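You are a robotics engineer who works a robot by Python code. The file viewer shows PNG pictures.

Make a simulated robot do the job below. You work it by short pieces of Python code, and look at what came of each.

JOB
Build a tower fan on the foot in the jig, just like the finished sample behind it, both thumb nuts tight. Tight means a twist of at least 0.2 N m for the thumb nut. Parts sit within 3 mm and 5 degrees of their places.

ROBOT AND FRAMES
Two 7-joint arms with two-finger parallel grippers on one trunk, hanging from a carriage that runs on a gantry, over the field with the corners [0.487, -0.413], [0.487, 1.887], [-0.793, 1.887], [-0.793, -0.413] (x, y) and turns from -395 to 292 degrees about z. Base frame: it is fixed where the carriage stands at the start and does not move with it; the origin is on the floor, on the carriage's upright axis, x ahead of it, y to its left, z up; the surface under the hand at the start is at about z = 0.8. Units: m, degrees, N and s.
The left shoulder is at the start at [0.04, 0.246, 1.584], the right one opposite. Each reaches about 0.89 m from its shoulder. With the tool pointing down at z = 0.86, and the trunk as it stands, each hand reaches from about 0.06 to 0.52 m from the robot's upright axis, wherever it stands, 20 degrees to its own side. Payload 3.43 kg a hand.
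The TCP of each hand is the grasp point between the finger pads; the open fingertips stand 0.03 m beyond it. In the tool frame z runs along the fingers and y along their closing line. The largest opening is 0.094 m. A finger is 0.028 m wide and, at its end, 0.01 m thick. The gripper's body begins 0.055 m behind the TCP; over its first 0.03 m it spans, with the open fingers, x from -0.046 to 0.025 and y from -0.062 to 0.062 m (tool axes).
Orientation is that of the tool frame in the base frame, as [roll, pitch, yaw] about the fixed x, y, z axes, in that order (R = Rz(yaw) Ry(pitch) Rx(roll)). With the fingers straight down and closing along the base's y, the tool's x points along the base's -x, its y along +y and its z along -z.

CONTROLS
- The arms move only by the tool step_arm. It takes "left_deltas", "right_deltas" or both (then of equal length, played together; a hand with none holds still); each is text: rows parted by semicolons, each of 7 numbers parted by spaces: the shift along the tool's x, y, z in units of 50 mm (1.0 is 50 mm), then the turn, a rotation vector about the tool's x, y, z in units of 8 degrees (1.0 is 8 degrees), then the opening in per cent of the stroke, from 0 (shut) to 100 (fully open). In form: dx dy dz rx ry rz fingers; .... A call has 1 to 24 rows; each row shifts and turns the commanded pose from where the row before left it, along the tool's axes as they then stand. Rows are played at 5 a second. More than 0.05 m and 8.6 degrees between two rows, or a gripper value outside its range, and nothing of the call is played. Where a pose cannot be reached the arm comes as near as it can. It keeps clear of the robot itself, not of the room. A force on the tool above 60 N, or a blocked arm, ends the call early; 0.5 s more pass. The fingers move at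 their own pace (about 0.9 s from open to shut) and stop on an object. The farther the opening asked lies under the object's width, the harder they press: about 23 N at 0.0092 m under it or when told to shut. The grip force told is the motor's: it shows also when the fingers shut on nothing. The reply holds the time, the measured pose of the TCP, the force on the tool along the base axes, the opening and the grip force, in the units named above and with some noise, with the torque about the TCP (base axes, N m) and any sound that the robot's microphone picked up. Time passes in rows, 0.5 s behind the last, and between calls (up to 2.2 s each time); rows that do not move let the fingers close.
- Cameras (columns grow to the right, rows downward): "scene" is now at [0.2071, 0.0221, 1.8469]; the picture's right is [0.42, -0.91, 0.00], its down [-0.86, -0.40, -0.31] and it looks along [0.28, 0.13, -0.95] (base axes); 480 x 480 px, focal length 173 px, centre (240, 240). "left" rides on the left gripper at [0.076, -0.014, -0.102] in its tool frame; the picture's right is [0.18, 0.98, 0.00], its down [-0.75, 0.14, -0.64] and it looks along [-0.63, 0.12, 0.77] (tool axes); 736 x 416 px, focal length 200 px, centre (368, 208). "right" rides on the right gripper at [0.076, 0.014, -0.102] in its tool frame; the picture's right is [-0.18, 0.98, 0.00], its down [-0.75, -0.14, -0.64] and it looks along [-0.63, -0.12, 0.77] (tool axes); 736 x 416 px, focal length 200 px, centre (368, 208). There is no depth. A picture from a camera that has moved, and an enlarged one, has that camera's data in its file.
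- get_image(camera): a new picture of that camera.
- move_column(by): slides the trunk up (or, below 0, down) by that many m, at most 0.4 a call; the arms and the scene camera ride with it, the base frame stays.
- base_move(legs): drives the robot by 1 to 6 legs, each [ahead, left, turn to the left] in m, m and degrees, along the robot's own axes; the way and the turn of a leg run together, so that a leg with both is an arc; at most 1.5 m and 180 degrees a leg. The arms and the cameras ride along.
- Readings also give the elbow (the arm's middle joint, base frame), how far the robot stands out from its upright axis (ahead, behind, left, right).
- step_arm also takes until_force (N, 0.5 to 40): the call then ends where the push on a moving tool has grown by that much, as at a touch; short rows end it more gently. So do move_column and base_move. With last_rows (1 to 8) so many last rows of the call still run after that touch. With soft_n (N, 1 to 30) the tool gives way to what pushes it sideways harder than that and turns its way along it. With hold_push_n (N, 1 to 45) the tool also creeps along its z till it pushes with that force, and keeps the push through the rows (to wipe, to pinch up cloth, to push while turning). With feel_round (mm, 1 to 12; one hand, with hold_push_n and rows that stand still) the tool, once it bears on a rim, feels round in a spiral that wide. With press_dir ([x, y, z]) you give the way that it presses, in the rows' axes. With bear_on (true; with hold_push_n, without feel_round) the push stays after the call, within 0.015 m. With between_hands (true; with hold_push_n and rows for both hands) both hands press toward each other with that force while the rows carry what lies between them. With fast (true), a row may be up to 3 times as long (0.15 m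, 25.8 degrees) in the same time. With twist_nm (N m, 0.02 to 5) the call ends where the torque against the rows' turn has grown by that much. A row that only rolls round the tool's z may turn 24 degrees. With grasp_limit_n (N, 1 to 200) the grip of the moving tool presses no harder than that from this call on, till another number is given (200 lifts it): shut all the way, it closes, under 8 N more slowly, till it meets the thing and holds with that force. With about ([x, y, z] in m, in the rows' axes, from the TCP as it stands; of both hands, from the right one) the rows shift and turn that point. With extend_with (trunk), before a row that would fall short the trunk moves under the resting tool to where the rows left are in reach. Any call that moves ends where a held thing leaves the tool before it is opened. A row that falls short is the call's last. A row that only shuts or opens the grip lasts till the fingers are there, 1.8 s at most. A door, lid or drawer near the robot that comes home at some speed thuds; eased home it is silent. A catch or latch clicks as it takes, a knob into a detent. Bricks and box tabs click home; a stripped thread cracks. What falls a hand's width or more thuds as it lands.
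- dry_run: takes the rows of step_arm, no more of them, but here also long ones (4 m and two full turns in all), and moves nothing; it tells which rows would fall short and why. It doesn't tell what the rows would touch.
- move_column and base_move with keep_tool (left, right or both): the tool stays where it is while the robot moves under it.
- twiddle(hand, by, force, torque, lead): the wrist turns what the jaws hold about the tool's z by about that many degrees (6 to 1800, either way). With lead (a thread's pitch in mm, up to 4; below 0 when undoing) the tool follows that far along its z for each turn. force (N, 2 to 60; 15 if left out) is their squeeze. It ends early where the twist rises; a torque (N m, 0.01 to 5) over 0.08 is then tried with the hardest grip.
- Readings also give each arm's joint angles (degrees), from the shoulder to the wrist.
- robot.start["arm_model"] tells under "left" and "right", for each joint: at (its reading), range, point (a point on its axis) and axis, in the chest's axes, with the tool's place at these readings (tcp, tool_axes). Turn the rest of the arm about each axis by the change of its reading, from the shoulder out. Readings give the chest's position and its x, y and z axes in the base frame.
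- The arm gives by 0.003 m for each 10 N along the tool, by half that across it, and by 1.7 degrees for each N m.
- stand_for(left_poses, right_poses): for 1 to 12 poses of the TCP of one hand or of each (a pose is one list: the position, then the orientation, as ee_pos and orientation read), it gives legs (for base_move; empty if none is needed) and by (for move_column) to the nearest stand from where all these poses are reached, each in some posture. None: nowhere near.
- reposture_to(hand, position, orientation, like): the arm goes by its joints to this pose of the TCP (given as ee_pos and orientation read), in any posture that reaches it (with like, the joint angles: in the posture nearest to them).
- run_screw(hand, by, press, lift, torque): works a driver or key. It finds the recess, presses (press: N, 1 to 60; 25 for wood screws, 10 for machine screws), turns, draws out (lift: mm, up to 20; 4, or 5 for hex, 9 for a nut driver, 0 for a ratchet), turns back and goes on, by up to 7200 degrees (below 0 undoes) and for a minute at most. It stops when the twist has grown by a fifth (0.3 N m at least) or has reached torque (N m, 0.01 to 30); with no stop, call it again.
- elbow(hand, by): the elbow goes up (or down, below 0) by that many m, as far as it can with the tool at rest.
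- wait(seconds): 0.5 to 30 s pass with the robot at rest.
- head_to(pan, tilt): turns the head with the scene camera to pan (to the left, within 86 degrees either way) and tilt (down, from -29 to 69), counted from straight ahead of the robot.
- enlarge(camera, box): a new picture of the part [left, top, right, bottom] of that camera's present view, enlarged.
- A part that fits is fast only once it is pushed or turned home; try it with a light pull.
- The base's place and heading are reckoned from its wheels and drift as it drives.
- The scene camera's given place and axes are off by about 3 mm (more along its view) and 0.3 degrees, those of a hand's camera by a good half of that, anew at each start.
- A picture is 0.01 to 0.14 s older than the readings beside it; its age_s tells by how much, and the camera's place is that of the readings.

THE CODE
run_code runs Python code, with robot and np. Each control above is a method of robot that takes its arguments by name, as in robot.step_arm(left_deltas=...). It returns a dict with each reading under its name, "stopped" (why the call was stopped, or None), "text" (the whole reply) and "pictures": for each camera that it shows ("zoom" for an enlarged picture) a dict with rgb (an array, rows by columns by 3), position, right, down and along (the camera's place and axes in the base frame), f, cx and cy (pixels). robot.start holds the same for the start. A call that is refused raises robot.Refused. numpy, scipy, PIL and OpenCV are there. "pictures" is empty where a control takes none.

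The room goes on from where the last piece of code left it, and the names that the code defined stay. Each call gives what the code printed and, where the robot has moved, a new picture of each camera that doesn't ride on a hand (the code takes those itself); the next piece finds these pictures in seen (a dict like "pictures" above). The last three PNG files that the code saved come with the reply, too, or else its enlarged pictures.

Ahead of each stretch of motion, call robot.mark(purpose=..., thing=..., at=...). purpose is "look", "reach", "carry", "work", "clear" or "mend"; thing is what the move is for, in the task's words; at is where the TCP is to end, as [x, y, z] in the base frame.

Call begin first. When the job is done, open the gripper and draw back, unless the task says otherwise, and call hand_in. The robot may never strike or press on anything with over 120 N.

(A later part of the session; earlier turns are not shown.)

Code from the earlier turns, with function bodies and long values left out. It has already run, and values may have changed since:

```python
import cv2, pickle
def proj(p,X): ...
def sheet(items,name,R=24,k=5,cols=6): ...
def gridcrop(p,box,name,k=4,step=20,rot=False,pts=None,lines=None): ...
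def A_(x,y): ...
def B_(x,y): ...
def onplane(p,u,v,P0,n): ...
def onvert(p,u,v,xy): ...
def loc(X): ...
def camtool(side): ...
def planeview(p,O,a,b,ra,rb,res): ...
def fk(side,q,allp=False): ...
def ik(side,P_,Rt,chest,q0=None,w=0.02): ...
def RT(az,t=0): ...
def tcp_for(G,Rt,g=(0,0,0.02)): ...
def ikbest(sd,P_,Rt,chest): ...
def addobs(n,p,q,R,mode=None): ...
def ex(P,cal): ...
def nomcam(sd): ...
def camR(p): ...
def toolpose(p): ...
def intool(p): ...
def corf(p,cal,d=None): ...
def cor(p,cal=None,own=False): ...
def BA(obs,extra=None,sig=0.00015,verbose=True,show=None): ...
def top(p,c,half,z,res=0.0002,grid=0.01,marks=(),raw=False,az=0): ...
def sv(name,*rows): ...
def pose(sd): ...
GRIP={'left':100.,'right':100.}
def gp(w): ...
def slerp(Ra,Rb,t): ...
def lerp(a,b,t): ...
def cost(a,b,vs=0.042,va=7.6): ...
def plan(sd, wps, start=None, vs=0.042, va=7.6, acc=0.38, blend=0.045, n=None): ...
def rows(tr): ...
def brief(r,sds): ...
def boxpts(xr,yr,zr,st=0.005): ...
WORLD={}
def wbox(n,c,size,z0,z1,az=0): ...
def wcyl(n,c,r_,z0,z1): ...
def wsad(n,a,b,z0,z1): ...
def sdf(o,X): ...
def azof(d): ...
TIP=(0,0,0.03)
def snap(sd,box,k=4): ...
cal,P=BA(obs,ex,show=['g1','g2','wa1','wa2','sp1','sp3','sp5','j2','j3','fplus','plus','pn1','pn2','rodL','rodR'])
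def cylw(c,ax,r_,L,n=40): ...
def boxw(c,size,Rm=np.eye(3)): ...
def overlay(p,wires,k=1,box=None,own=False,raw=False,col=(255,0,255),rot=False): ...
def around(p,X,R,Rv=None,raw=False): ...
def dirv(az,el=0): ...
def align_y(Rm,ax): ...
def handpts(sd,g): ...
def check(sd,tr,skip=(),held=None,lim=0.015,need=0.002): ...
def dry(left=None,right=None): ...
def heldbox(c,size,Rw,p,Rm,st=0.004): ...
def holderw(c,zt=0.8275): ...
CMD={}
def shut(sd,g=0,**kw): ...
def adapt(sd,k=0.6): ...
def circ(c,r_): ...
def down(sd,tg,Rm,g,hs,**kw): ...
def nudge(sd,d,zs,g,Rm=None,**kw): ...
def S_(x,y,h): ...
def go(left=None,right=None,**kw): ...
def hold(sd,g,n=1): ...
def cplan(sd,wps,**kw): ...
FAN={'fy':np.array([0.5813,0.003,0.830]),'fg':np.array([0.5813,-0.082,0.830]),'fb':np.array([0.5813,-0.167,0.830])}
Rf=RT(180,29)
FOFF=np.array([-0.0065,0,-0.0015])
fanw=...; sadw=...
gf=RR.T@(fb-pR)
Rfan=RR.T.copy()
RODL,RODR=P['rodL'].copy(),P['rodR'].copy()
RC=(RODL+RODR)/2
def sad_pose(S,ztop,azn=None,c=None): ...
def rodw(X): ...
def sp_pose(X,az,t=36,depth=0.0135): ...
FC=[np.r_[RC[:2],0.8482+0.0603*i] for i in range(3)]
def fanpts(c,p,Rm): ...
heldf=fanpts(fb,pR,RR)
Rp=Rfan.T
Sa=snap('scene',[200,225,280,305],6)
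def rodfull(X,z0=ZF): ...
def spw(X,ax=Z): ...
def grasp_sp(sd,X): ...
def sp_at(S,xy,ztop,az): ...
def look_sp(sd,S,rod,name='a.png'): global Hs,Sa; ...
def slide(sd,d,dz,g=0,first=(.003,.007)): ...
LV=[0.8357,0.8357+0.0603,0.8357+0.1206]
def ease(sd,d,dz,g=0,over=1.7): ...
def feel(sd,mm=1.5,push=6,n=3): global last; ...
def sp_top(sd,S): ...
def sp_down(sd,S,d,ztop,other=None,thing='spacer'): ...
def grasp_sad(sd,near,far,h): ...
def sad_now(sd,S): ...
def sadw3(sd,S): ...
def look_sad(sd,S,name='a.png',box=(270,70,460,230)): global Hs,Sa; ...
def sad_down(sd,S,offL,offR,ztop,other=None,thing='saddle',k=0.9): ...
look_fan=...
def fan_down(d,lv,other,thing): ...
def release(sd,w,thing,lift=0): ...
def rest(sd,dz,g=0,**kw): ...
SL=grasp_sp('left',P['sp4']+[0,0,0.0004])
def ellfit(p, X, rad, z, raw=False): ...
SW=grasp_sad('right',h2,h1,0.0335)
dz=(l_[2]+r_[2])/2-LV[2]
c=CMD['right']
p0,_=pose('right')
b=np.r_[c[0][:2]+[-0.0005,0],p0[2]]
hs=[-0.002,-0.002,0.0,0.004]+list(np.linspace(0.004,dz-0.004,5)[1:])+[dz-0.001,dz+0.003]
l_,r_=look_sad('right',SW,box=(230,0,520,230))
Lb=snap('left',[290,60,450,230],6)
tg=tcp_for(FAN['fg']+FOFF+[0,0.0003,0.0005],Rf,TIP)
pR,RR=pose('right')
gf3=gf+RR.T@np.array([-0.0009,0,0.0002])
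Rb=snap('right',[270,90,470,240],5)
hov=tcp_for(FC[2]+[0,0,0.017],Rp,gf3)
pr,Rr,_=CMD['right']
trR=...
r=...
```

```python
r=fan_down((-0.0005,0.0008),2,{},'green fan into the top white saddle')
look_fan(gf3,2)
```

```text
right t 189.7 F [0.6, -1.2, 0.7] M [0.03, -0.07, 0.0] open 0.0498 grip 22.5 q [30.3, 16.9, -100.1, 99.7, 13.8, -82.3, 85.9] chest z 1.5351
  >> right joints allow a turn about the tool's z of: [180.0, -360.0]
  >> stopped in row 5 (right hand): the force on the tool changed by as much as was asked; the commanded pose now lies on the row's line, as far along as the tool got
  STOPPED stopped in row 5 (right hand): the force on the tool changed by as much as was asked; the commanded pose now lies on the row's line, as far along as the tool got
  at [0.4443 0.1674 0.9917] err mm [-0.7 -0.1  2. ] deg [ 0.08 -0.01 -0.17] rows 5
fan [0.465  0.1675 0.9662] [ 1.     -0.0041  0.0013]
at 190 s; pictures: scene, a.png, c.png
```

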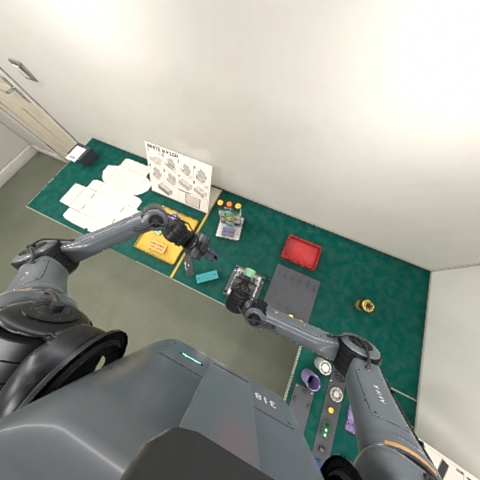

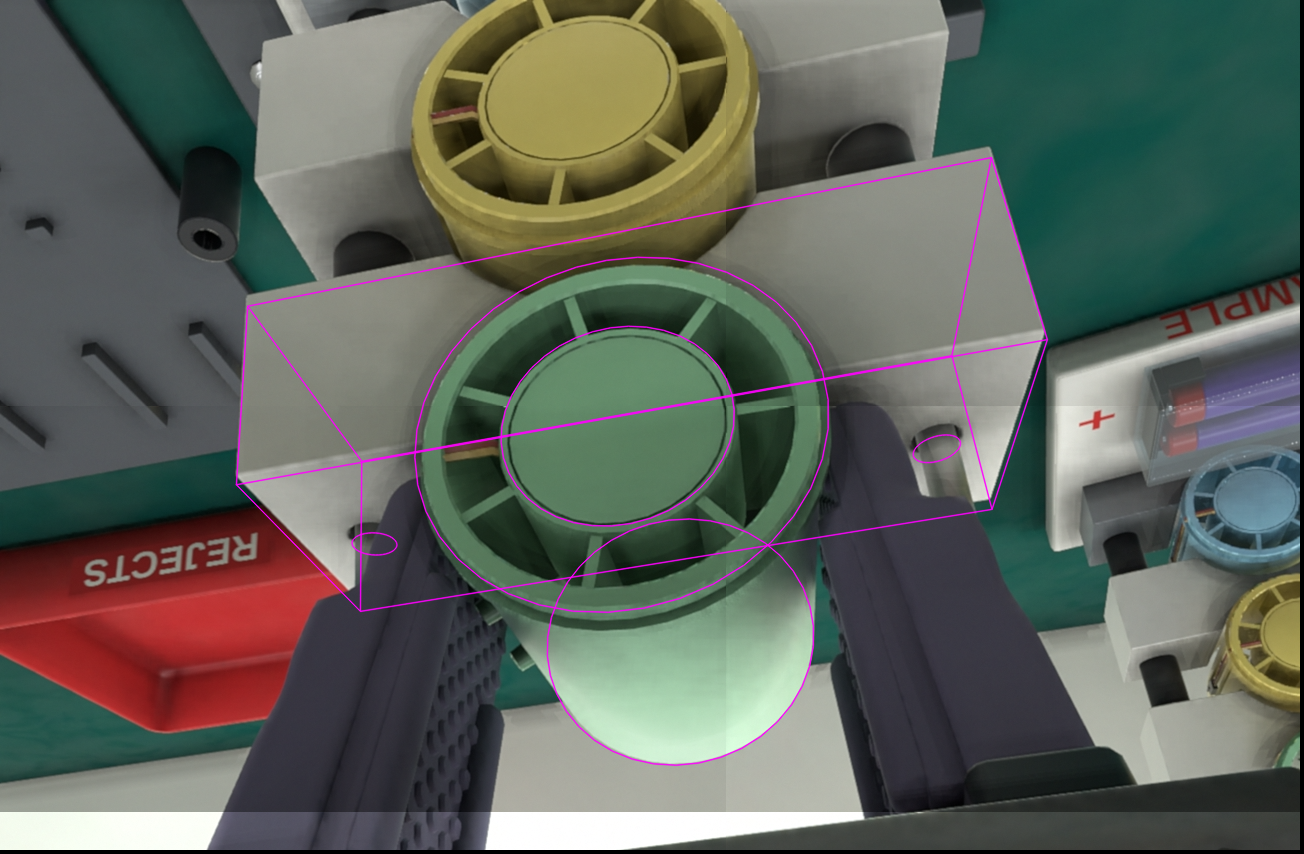

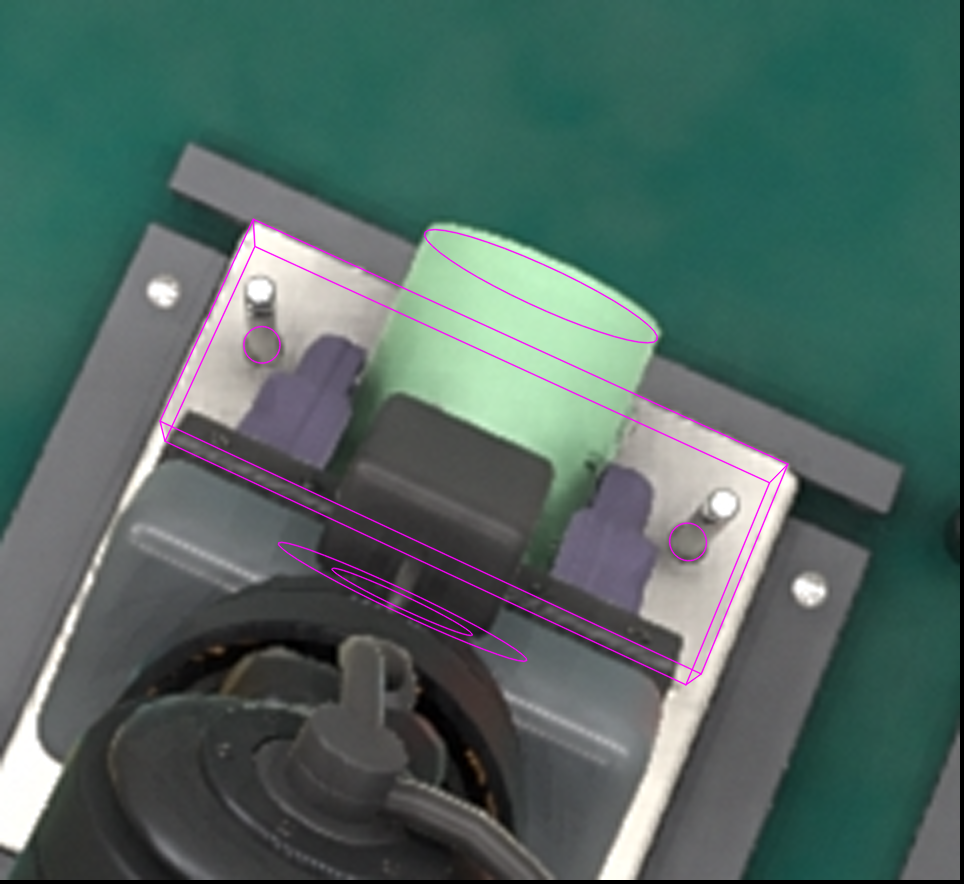

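```python
r=release('right',0.058,'green fan');wbox('fan0',RC,(.067,.051),.82,.993)
hovL,RhL=sp_at(SL,RODL,1.026+.006+.0255,90);pl,Rl,_=CMD['left']
tgR,RsR=sp_pose(P['sp3']+[0,0,0.001],270,t=33,depth=0.0105);pr,Rr,_=CMD['right']
trR=cplan('right',[(pr+[-0.06,0,0.045],Rr,None,0.025),((0.40,0.0,1.0),slerp(Rr,RsR,0.55),gp(0.04),0.06),(tgR+[0,-0.005,0.06],RsR,gp(0.028),0.035),(tgR,RsR,gp(0.028))])
trL=cplan('left',[(hovL+[0,0.01,0.014],RhL,0,0.02),(hovL,RhL,0)],vs=0.016)
trL=[trL[0]]*(len(trR)-len(trL))+trL
if all([check('left',trL,held=SL['pts']),check('right',trR,skip=[('finger','tower')]),dry(trL,trR)]):
    robot.mark(purpose='carry',thing='spacer to the left rod (left hand); right hand reaches for the last spacer',at=hovL.round(3).tolist())
    r=go(left=trL,right=trR)
    X=look_sp('left',SL,RODL)
    Rb=snap('right',[290,120,450,230],6);sv('b.png',[overlay(Rb,spw(P['sp3']))])
    sv('c.png',[overlay(Sa,fanw(np.r_[RC[:2],.9675]),4,(170,200,410,420))])
```

```text
left 17 rows; near: held-rodL 7mm@17, finger-rodL 13mm@17
right 17 rows; near: finger-fan0 3mm@0, finger-rodL 4mm@0, finger-rodR 4mm@0, finger-plate 5mm@17, finger-sp3 7mm@17, finger-table 9mm@17
every row is in reach
left t 194.8 F [-1.0, 0.1, 1.1] M [0.02, 0.01, 0.01] open 0.0137 grip 22.9 q [11.6, 41.7, -40.1, 112.3, -65.8, -22.0, 29.6] chest z 1.5377
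right t 194.8 F [-0.3, 0.2, 0.2] M [0.03, -0.02, 0.01] open 0.0288 grip 0.0 q [48.8, 23.3, -121.8, 62.8, -9.1, 10.0, 42.2] chest z 1.5377
  >> left joints allow a turn about the tool's z of: [210.0, -150.0]
  >> right joints allow a turn about the tool's z of: [240.0, -230.0]
  at [0.4671 0.2303 1.0667] err mm [ 0.7 -0.7 -0.7] deg [-0.06  0.25 -0.16] rows 17
  at [0.5169 0.0368 0.841 ] err mm [ 2.7 -1.3 -0.3] deg [ 0.17  0.22 -0.17] rows 17
spacer top [0.467  0.2126 1.0568] axis [0.0043 0.001  1.    ] off mm [ 0.54 -0.71]
at 195 s; pictures: scene, a.png, b.png, c.png
```

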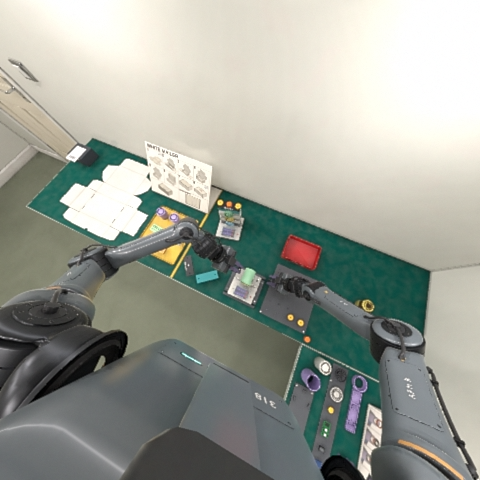

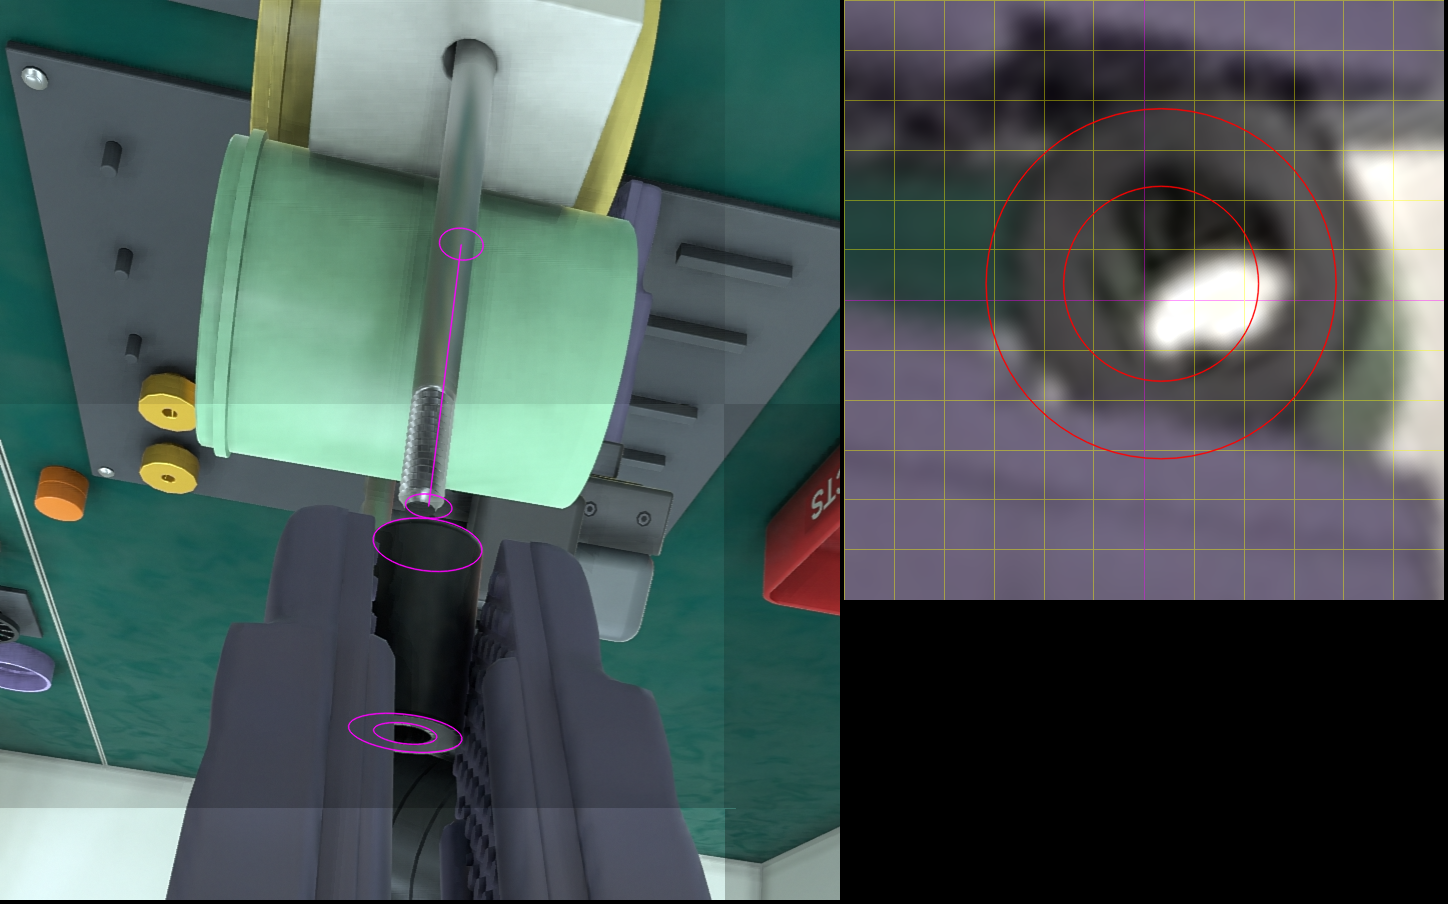

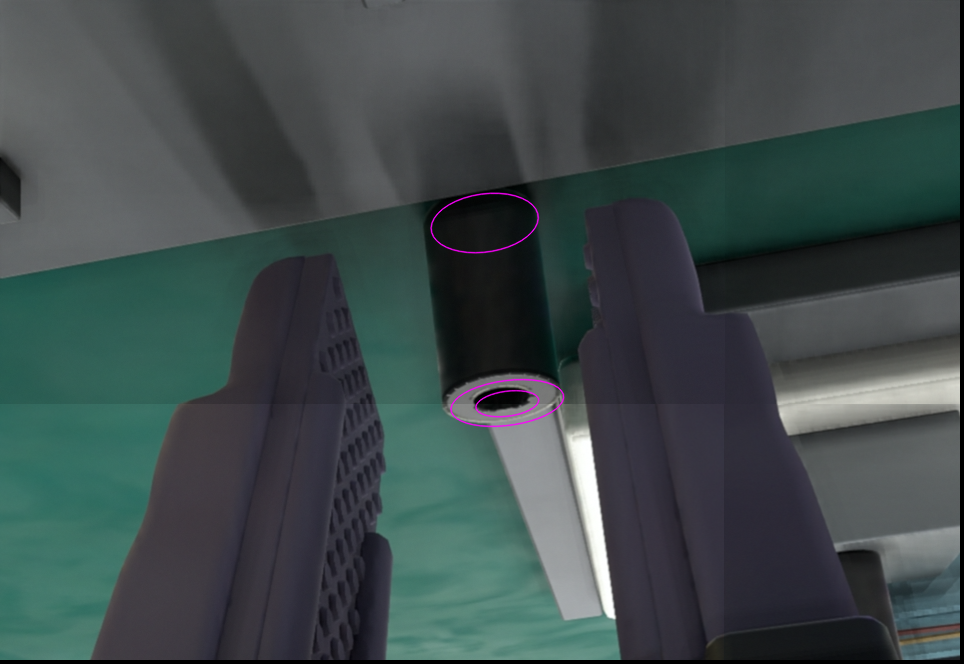

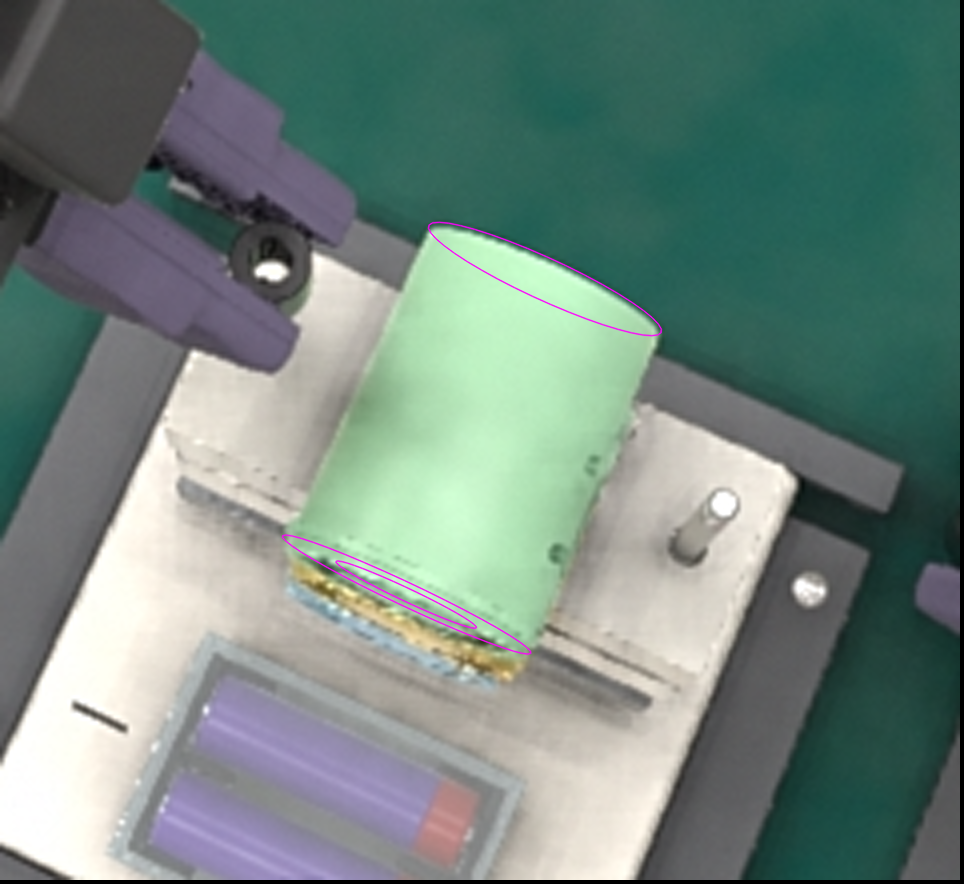

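```python
c=CMD['right'];b=c[0]+[-0.0017,0.0004,-0.0005];trR=[c,(b,c[1],c[2]),(b,c[1],c[2]),(b,c[1],0)]
X=sp_down('left',SL,(-0.0011,0.0013),LV[2]+.0255,other={'right':trR})
X=look_sp('left',SL,RODL)
Rb=snap('right',[290,120,450,230],6)
SR=grasp_sp('right',P['sp3']+[0,-0.0003,-0.0003]);print(SR['top'],SR['t']);pr,Rr=pose('right')
sv('b.png',[overlay(Rb,spw(pr+Rr@SR['top'],Rr@SR['ax']))])
```

```text
left t 196.7 F [0.2, -1.1, 0.9] M [0.0, 0.0, -0.05] open 0.0137 grip 22.8 q [10.3, 41.2, -40.9, 109.4, -63.1, -21.9, 25.6] chest z 1.5376
right t 196.7 F [0.1, -0.1, -0.3] M [-0.02, -0.01, -0.01] open 0.0136 grip 23.1 q [48.7, 23.1, -121.9, 62.8, -9.2, 10.0, 41.9] chest z 1.5376
  >> left joints allow a turn about the tool's z of: [210.0, -150.0]
  >> right joints allow a turn about the tool's z of: [240.0, -230.0]
  >> stopped in row 4 (left hand): the force on the tool changed by as much as was asked; the commanded pose now lies on the row's line, as far along as the tool got
  STOPPED stopped in row 4 (left hand): the force on the tool changed by as much as was asked; the commanded pose now lies on the row's line, as far along as the tool got
  at [0.4656 0.2308 1.0477] err mm [ 0.1 -1.2 58.5] deg [-0.11  0.09 -0.07] rows 8
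  at [0.5136 0.0371 0.8405] err mm [ 0.1 -0.9 -0.1] deg [0.19 0.08 0.26] rows 8
top [0.4656 0.2134 1.0377]
left t 220.1 F [-1.4, 2.2, 6.5] M [-0.08, 0.03, -0.04] open 0.0137 grip 23.1 q [8.7, 38.5, -43.7, 99.6, -56.0, -20.3, 15.6] chest z 1.5377
  >> left_mean force: [-0.67, 0.64, 4.43]
  >> right_mean force: [0.07, -0.04, 0.09]
  >> left joints allow a turn about the tool's z of: [200.0, -170.0]
  >> the left tool went since the first touch: [0.0001, -0.0001, 0.0]
  moved mm [  0.6   0.7 -56.8] turn [-0.34  0.03  0.46]
top [0.4664 0.214  0.9811]
spacer top [0.4664 0.214  0.9811] axis [0.0037 0.0079 1.    ] off mm [-0.1   0.52]
[-0.0054  0.      0.0217] 33.29052509181391
at 221 s; pictures: scene, a.png, b.png
```

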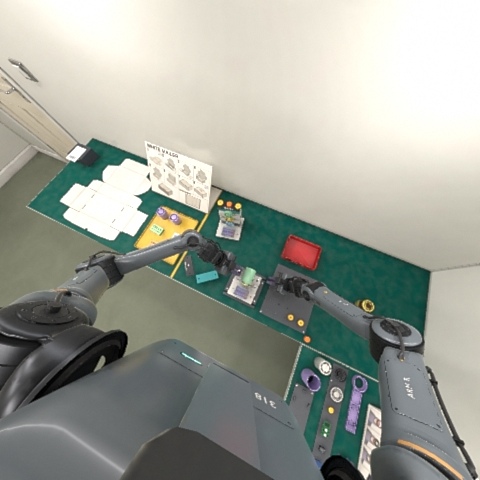

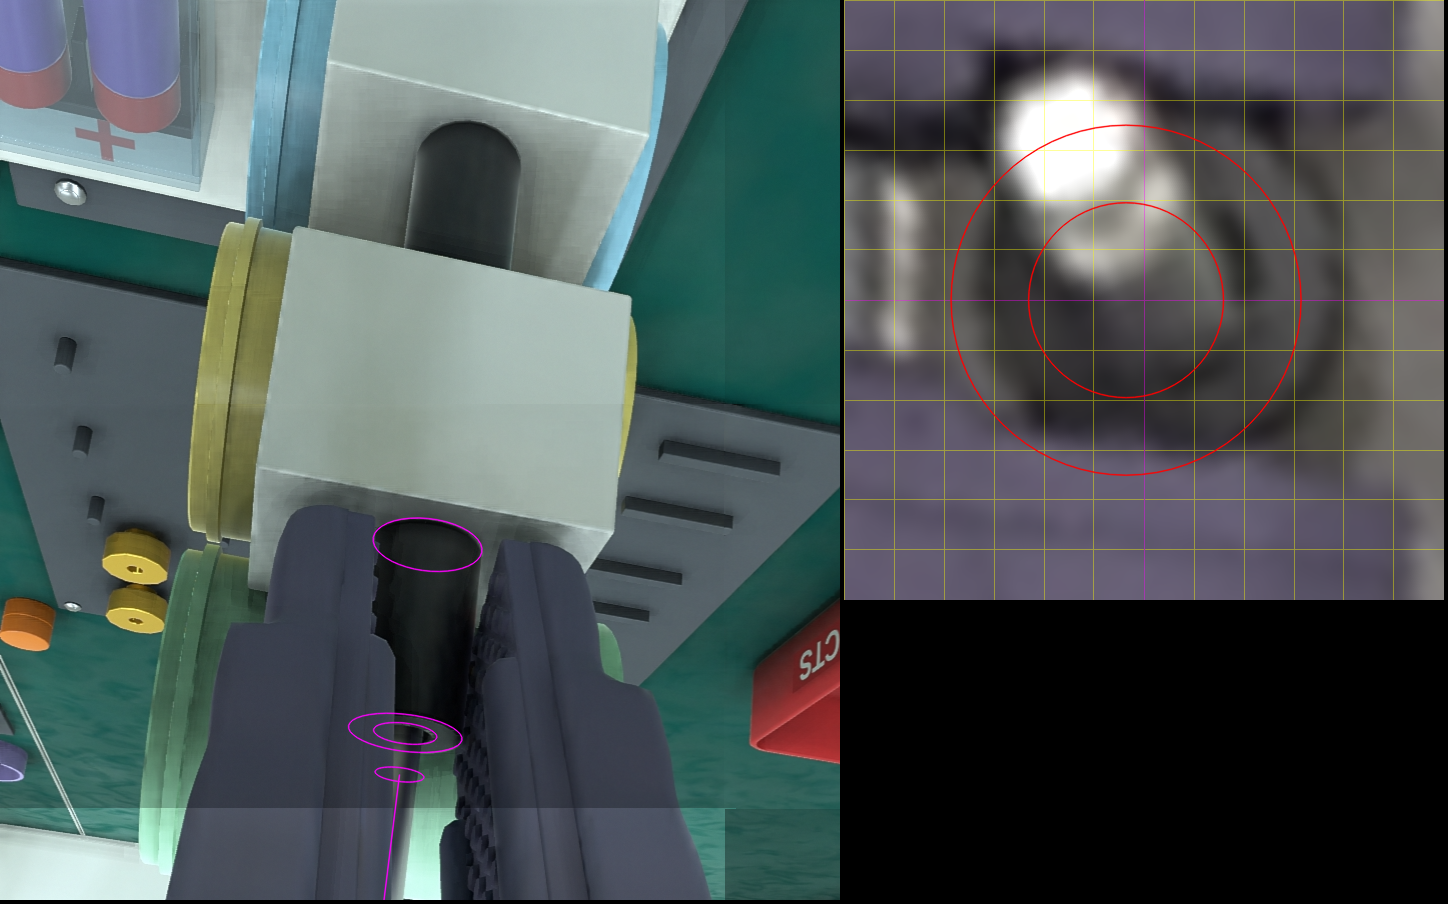

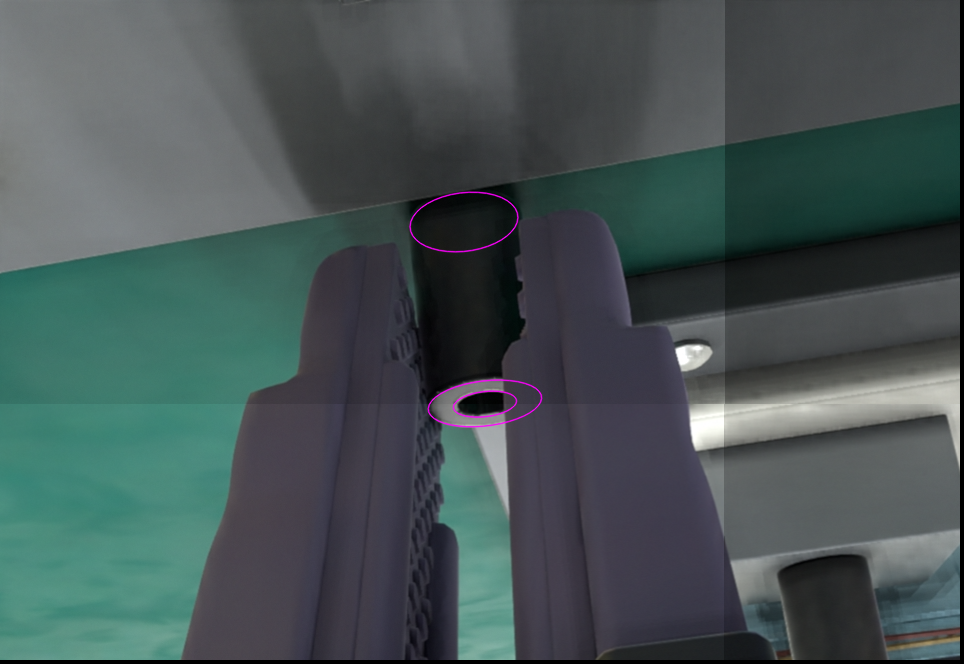

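```python
r=release('left',0.030,'spacer',lift=0.0025);wcyl('spL0',RODL,.007,.83,.982);del WORLD['sp3']
CMD['left']=(*pose('left'),GRIP['left'])
wsad('panel',P['pn1'],P['pn2'],.8,.8065);wcyl('post',(P['pn1']+P['pn2'])/2,.004,.8,.82)
hovR,RhR=sp_at(SR,RODR,1.026+.007+.0255,270);pr,Rr,_=CMD['right']
RtL=RT(azof(P['t2']-P['t1']),36);tgL=tcp_for(np.r_[P['t2'][:2],0.8135],RtL,TIP);pl,Rl,_=CMD['left']
trL=cplan('left',[(pl+[0,0.045,0.02],Rl,None,0.02),(tgL+[0.01,-0.01,0.085],RtL,gp(0.062),0.05),(tgL+[0,0,0.035],RtL,gp(0.062),0.02),(tgL,RtL,gp(0.062))],vs=0.035)
trR=cplan('right',[(pr+[0,-0.005,0.08],Rr,0,0.04),(hovR+[0.02,-0.05,0.025],RhR,0,0.045),(hovR+[0,0,0.014],RhR,0,0.012),(hovR,RhR,0)],vs=0.034,n=len(trL)-1)
if all([check('left',trL,skip=[('finger','tower')]),check('right',trR,held=SR['pts']),dry(trL,trR)]):
    robot.mark(purpose='carry',thing='last spacer to the right rod (right hand); left hand reaches for the teal saddle',at=hovR.round(3).tolist())
    r=go(left=trL,right=trR)
    X=look_sp('right',SR,RODR)
    Lb=snap('left',[280,110,440,230],6);sv('b.png',[overlay(Lb,sadw(P['t2'],P['t1'],.024))]);print(P['t1'],P['t2'])
```

```text
left 12 rows; near: finger-table 5mm@12, finger-spL0 8mm@0, finger-teal 9mm@10, finger-fan0 10mm@0, finger-panel 10mm@12, finger-rodL 11mm@0
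right 12 rows; near: finger-plate 4mm@0, held-rodR 8mm@12, finger-table 8mm@0, held-plate 9mm@1, held-table 12mm@1
every row is in reach
left t 225.7 F [-0.1, -0.4, 0.7] M [0.02, 0.02, 0.01] open 0.0615 grip 0.1 q [-24.2, 44.5, -34.2, 81.6, -13.4, 2.9, 10.2] chest z 1.538
right t 225.7 F [0.1, -0.2, 1.3] M [0.01, -0.02, 0.02] open 0.0136 grip 22.8 q [70.4, 36.9, -116.2, 114.4, -27.5, -15.6, 60.1] chest z 1.538
  >> left joints allow a turn about the tool's z of: [210.0, -230.0]
  >> right joints allow a turn about the tool's z of: [120.0, -240.0]
  at [0.3502 0.4237 0.8363] err mm [ 1.3  0.1 -1.4] deg [-0.22 -0.43 -0.23] rows 12
  at [0.4678 0.1054 1.0733] err mm [ 1.3  0.4 -0.4] deg [-0.11  0.17  0.18] rows 12
spacer top [0.4677 0.1218 1.0581] axis [0.003  0.0019 1.    ] off mm [1.17 0.35]
[0.4178 0.3385 0.8246] [0.36   0.4099 0.8246]
at 226 s; pictures: scene, a.png, b.png
```

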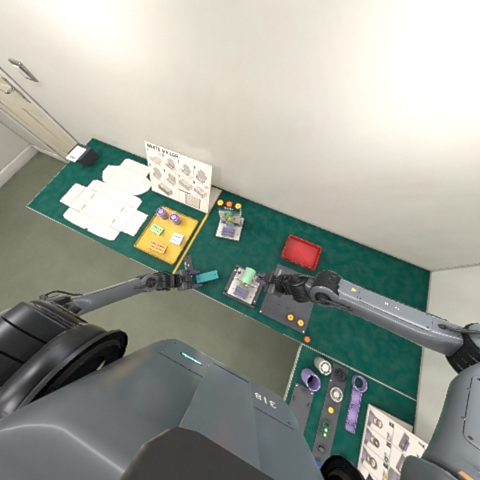

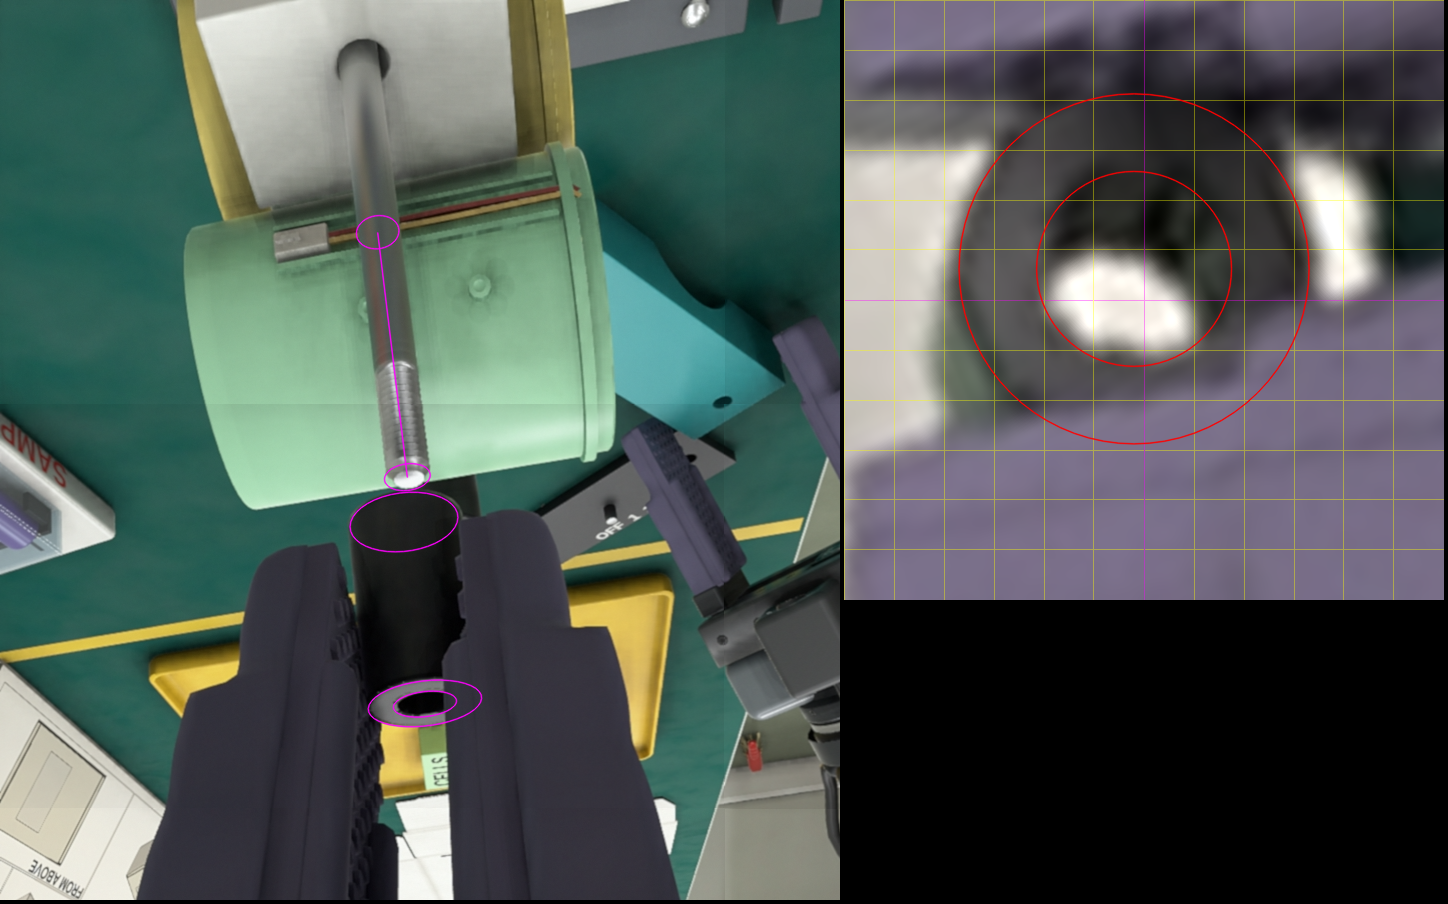

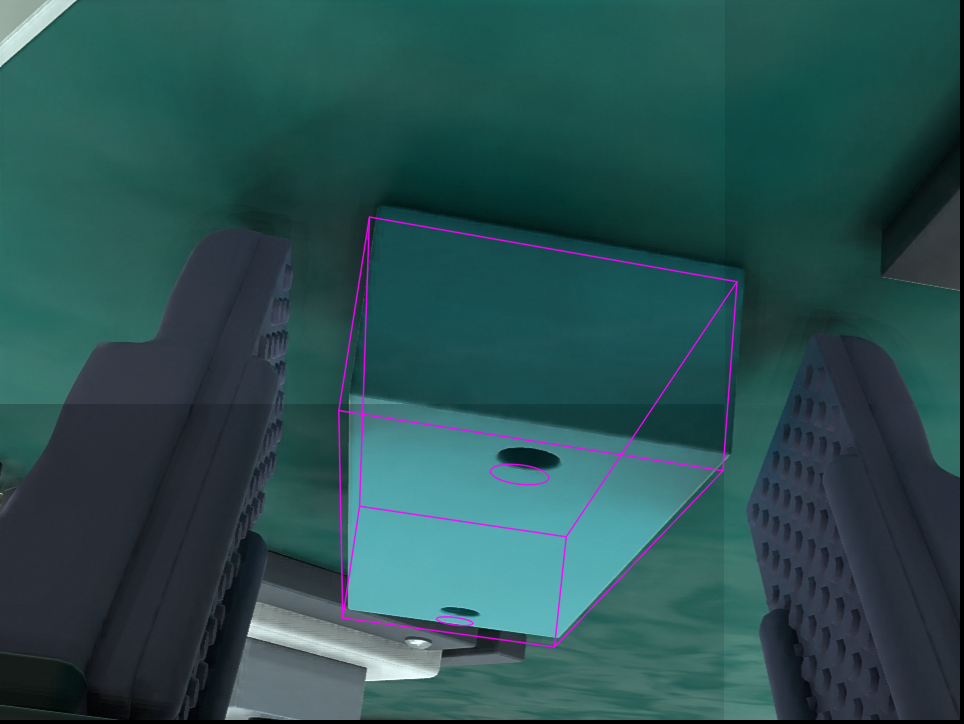

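```python
X=sp_top('right',SR);tr=slide('right',(-0.0011,-0.0005),X[2]-(LV[2]+.0255),first=(.001,.004))
robot.mark(purpose='carry',thing='last spacer down the right rod',at=tr[-1][0].round(3).tolist())
r=go(right=tr,left=hold('left',0),until_force=5)
X=look_sp('right',SR,RODR)
Lb=snap('left',[280,110,440,230],6)
ST=grasp_sad('left',P['t2']-[0,0,0.002],P['t1']-[0,0,0.002],0.0235);sv('b.png',[overlay(Lb,sadw3('left',ST))])
```

```text
left t 229.7 F [0.0, -0.4, -0.4] M [-0.04, 0.02, -0.01] open 0.0436 grip 22.3 q [-24.2, 44.5, -34.2, 81.6, -13.5, 3.0, 10.2] chest z 1.5381
right t 229.7 F [0.9, 1.2, 2.7] M [0.04, -0.07, -0.01] open 0.0135 grip 23.5 q [62.7, 32.6, -119.6, 102.4, -19.1, -13.1, 52.4] chest z 1.5381
  >> left joints allow a turn about the tool's z of: [210.0, -230.0]
  >> right joints allow a turn about the tool's z of: [180.0, -240.0]
  at [0.3503 0.4241 0.8364] err mm [ 0.9  0.5 -0.9] deg [-0.19 -0.26 -0.18] rows 8
  at [0.4658 0.1029 0.9968] err mm [ 0.  -1.7  2.2] deg [-0.    0.02  0.22] rows 8
spacer top [0.4657 0.1193 0.9815] axis [0.0015 0.0006 1.    ] off mm [-0.76 -2.11]
at 231 s; pictures: scene, a.png, b.png
```

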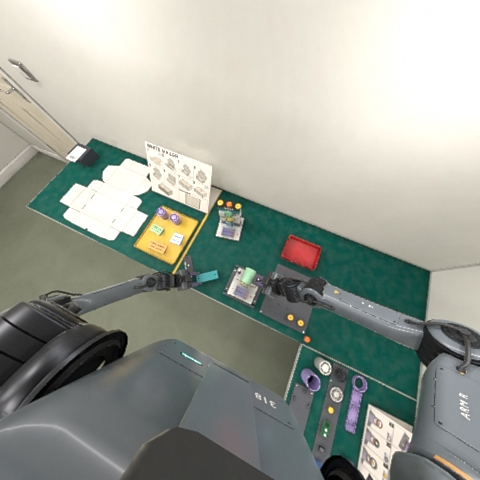

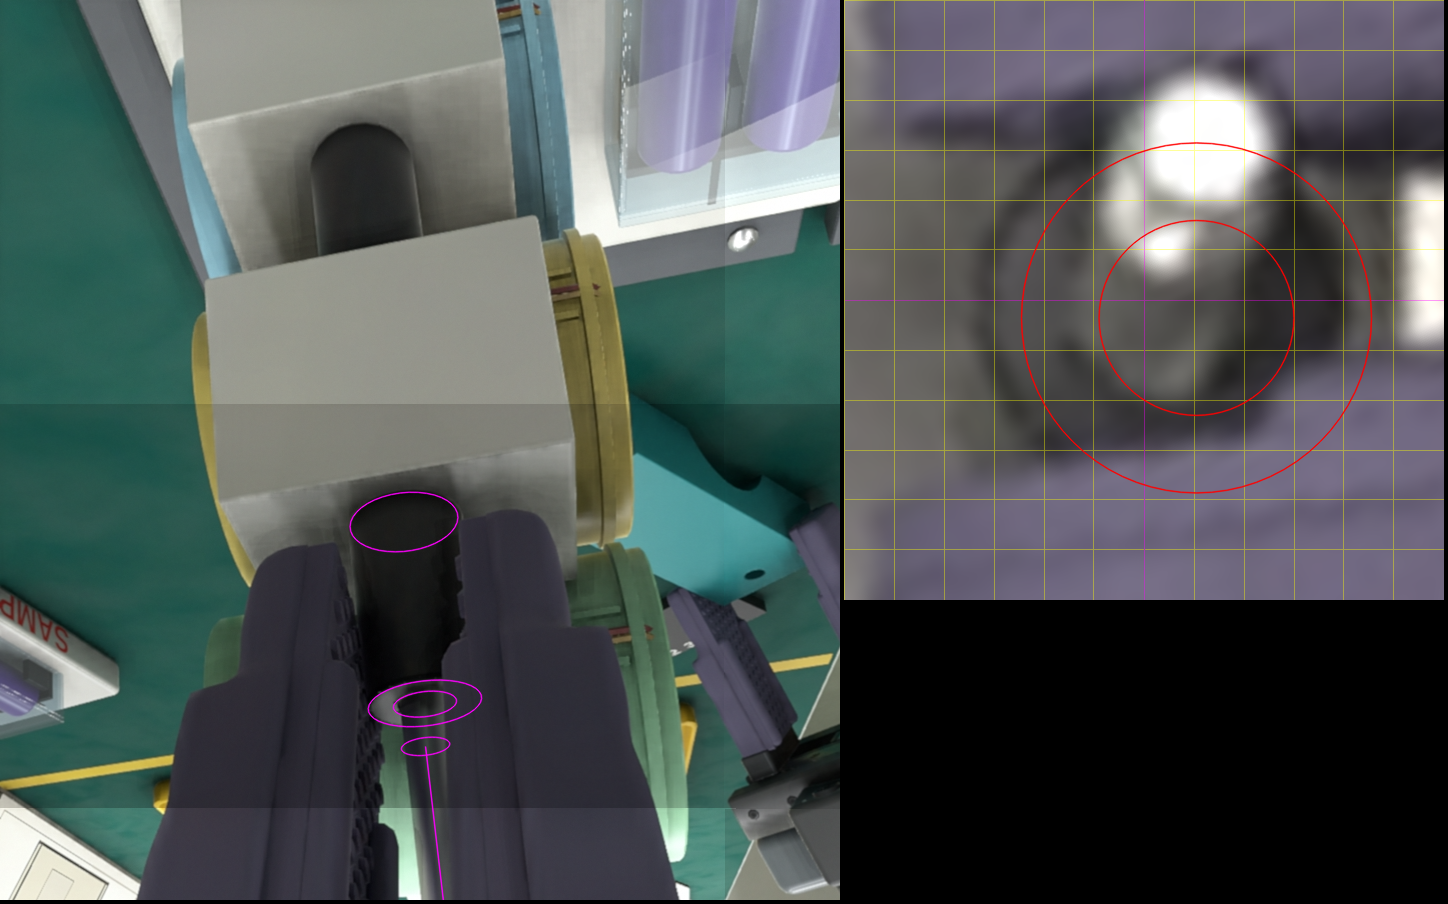

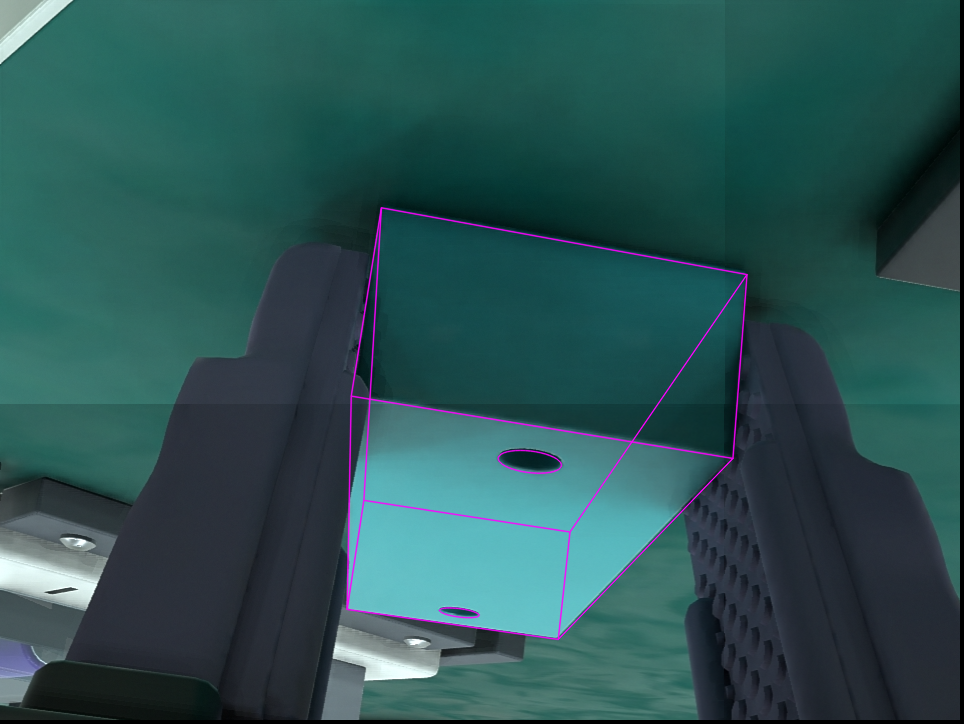

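```python
ps=robot.get_image(camera='scene')['pictures']['scene']
print(ps['position'],ps['along'])
for k,v in WORLD.items(): print(k,v)
ps['cam']='scene'
print(proj(cor(ps),np.array([[0.466,0.167,1.0],[0.745,0.40,1.0],[0.4,0.5,0.8],[0.38,-0.15,0.81]])))
a=snap('scene',[120,120,340,300],k=5)
sv('s0',[a['rgb']])
```

```text
[0.3564 0.1541 1.799 ] [ 0.2838  0.1331 -0.9496]
table ('b', array([0.63, 0.3 ]), array([0.34, 1.25]), 0.7, 0.8, np.float64(0.0))
wall ('b', array([1.02, 0.3 ]), array([0.05, 1.5 ]), 0, 2, np.float64(0.0))
foot ('b', array([0.432 , 0.1675]), array([0.0755, 0.07  ]), 0.8, 0.816, np.float64(0.0))
jig ('b', array([0.4325, 0.1675]), array([0.088, 0.092]), 0.8, 0.809, np.float64(0.0))
rodL ('c', array([0.4658, 0.2135]), 0.003, 0.8, 1.026, 0)
rodR ('c', array([0.4659, 0.1214]), 0.003, 0.8, 1.026, 0)
holder ('b', array([0.3915, 0.1672]), array([0.0227, 0.0357]), 0.8, 0.8285, np.float64(0.0))
plate ('b', array([ 0.481, -0.082]), array([0.141 , 0.1255]), 0.8, 0.804, np.float64(0.0))
teal ('b', array([0.3883, 0.3747]), array([0.058, 0.022]), 0.8, 0.824, np.float64(2.251062442059377))
panel ('b', array([0.4013, 0.5032]), array([0.058, 0.022]), 0.8, 0.8065, np.float64(-2.4561134666582705))
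n1 ('c', array([ 0.386 , -0.1136]), 0.014, 0.8, 0.819, 0)
n2 ('c', array([ 0.383 , -0.1692]), 0.014, 0.8, 0.819, 0)
knob ('c', array([ 0.324, -0.221]), 0.013, 0.8, 0.82, 0)
bin ('b', array([ 0.752, -0.05 ]), array([0.07  , 0.0975]), 0.8, 0.84, np.float64(0.0))
sample ('b', array([0.7455, 0.3978]), array([0.035, 0.061]), 0.8, 1.045, np.float64(0.20943951023931956))
sfoot ('b', array([0.7122, 0.3904]), array([0.0755, 0.07  ]), 0.8, 0.817, np.float64(0.20943951023931956))
board ('b', array([0.82, 0.8 ]), array([0.08, 0.24]), 0.8, 1.12, np.float64(0.0))
tray ('b', array([0.56, 0.73]), array([0.17 , 0.135]), 0.8, 0.88, np.float64(0.0))
burnt ('c', array([ 0.59 , -0.425]), 0.03, 0.8, 0.87, 0)
cellA ('b', array([0.3921, 0.1671]), array([0.026, 0.039]), 0.8, 0.8375, np.float64(0.0))
scover ('b', array([0.6726, 0.3819]), array([0.026, 0.039]), 0.8, 0.838, np.float64(0.20943951023931956))
tower ('b', array([0.4664, 0.1673]), array([0.022, 0.058]), 0.8, 0.956, np.float64(0.0))
fan0 ('b', array([0.4664, 0.1673]), array([0.0335, 0.0255]), 0.82, 0.993, np.float64(0.0))
spL0 ('c', array([0.4664, 0.2133]), 0.007, 0.83, 0.982, 0)
spR0 ('c', array([0.4664, 0.1214]), 0.007, 0.83, 0.922, 0)
post ('c', array([0.4013, 0.5032]), 0.004, 0.8, 0.82, 0)
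[[248.4858 275.8283]
 [228.9667 206.7814]
 [189.354  266.1906]
 [296.5627 321.9087]]
Traceback (most recent call last):
  File "code91", line 7, in <module>
    sv('s0',[a['rgb']])
    ~~^^^^^^^^^^^^^^^^^
  File "code21", line 25, in sv
    w=max(i.shape[1] for i in rs);Image.fromarray(np.vstack([np.pad(i,((0,4),(0,w-i.shape[1]),(0,0))) for i in rs])).save(name)
                                  ~~~~~~~~~~~~~~~~~~~~~~~~~~~~~~~~~~~~~~~~~~~~~~~~~~~~~~~~~~~~~~~~~~~~~~~~~~~~~~~~~~~~~~~^^^^^^
ValueError: unknown file extension:
at 231 s; pictures: 1308_zoom.png, 1309_zoom.png, 1310_zoom.png
```

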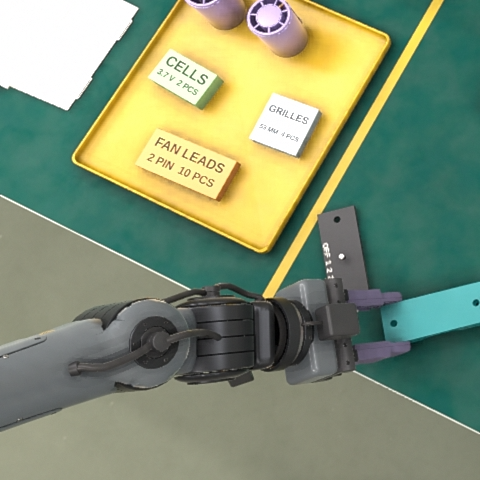

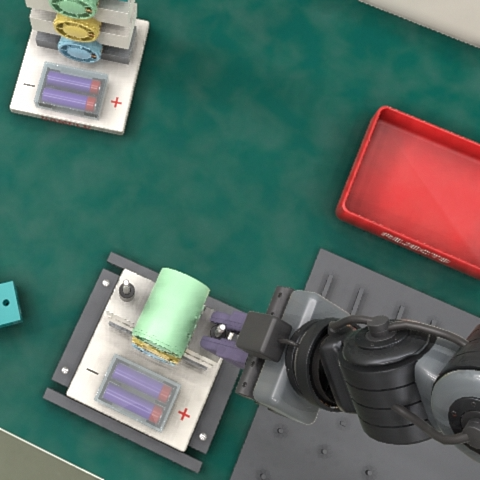

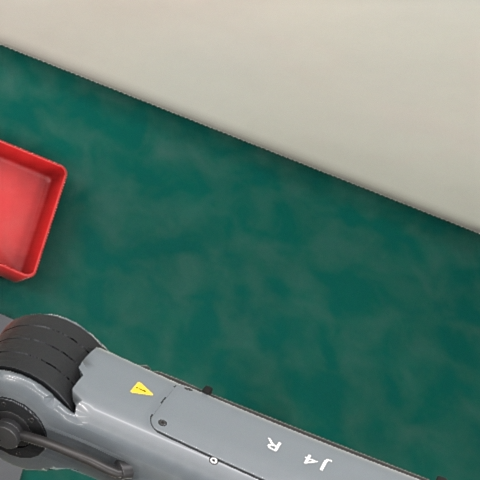

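```python
sv('s0.png',[a['rgb']])
b=snap('scene',[205,180,255,240],k=6)
sv('s1.png',[cv2.resize(b['rgb'],None,fx=2.5,fy=2.5,interpolation=cv2.INTER_CUBIC)])
print(robot.start['arm_model']['right'])
```

```text
{'at': [27.14, -1.04, -2.37, 72.99, 0.92, -100.13, 1.68], 'range': [[-66.0, 170.0], [-23.0, 147.0], [-147.0, 147.0], [2.0, 144.0], [-84.0, 84.0], [-115.0, 115.0], [-172.0, 172.0]], 'point': [[0.04, -0.1732, 0.0], [0.04, -0.2462, 0.0], [0.0863, -0.2443, -0.0904], [0.2223, -0.2388, -0.2872], [0.5061, -0.2259, -0.2681], [0.583, -0.2237, -0.2544], [0.583, -0.2237, -0.3094]], 'axis': [[0.0, -1.0, 0.0], [-0.8899, 0.0, -0.4561], [0.456, 0.0181, -0.8898], [0.0451, -0.999, 0.0028], [0.176, 0.0052, -0.9844], [0.0292, -0.9996, 0.0], [0.0001, 0.0, -1.0]], 'slides': [False, False, False, False, False, False, False], 'tcp': [0.5831, -0.2237, -0.4444], 'tool_axes': [[-1.0, 0.0001, -0.0001], [0.0001, 1.0, 0.0], [0.0001, 0.0, -1.0]]}
at 231 s; pictures: s0.png, s1.png
```

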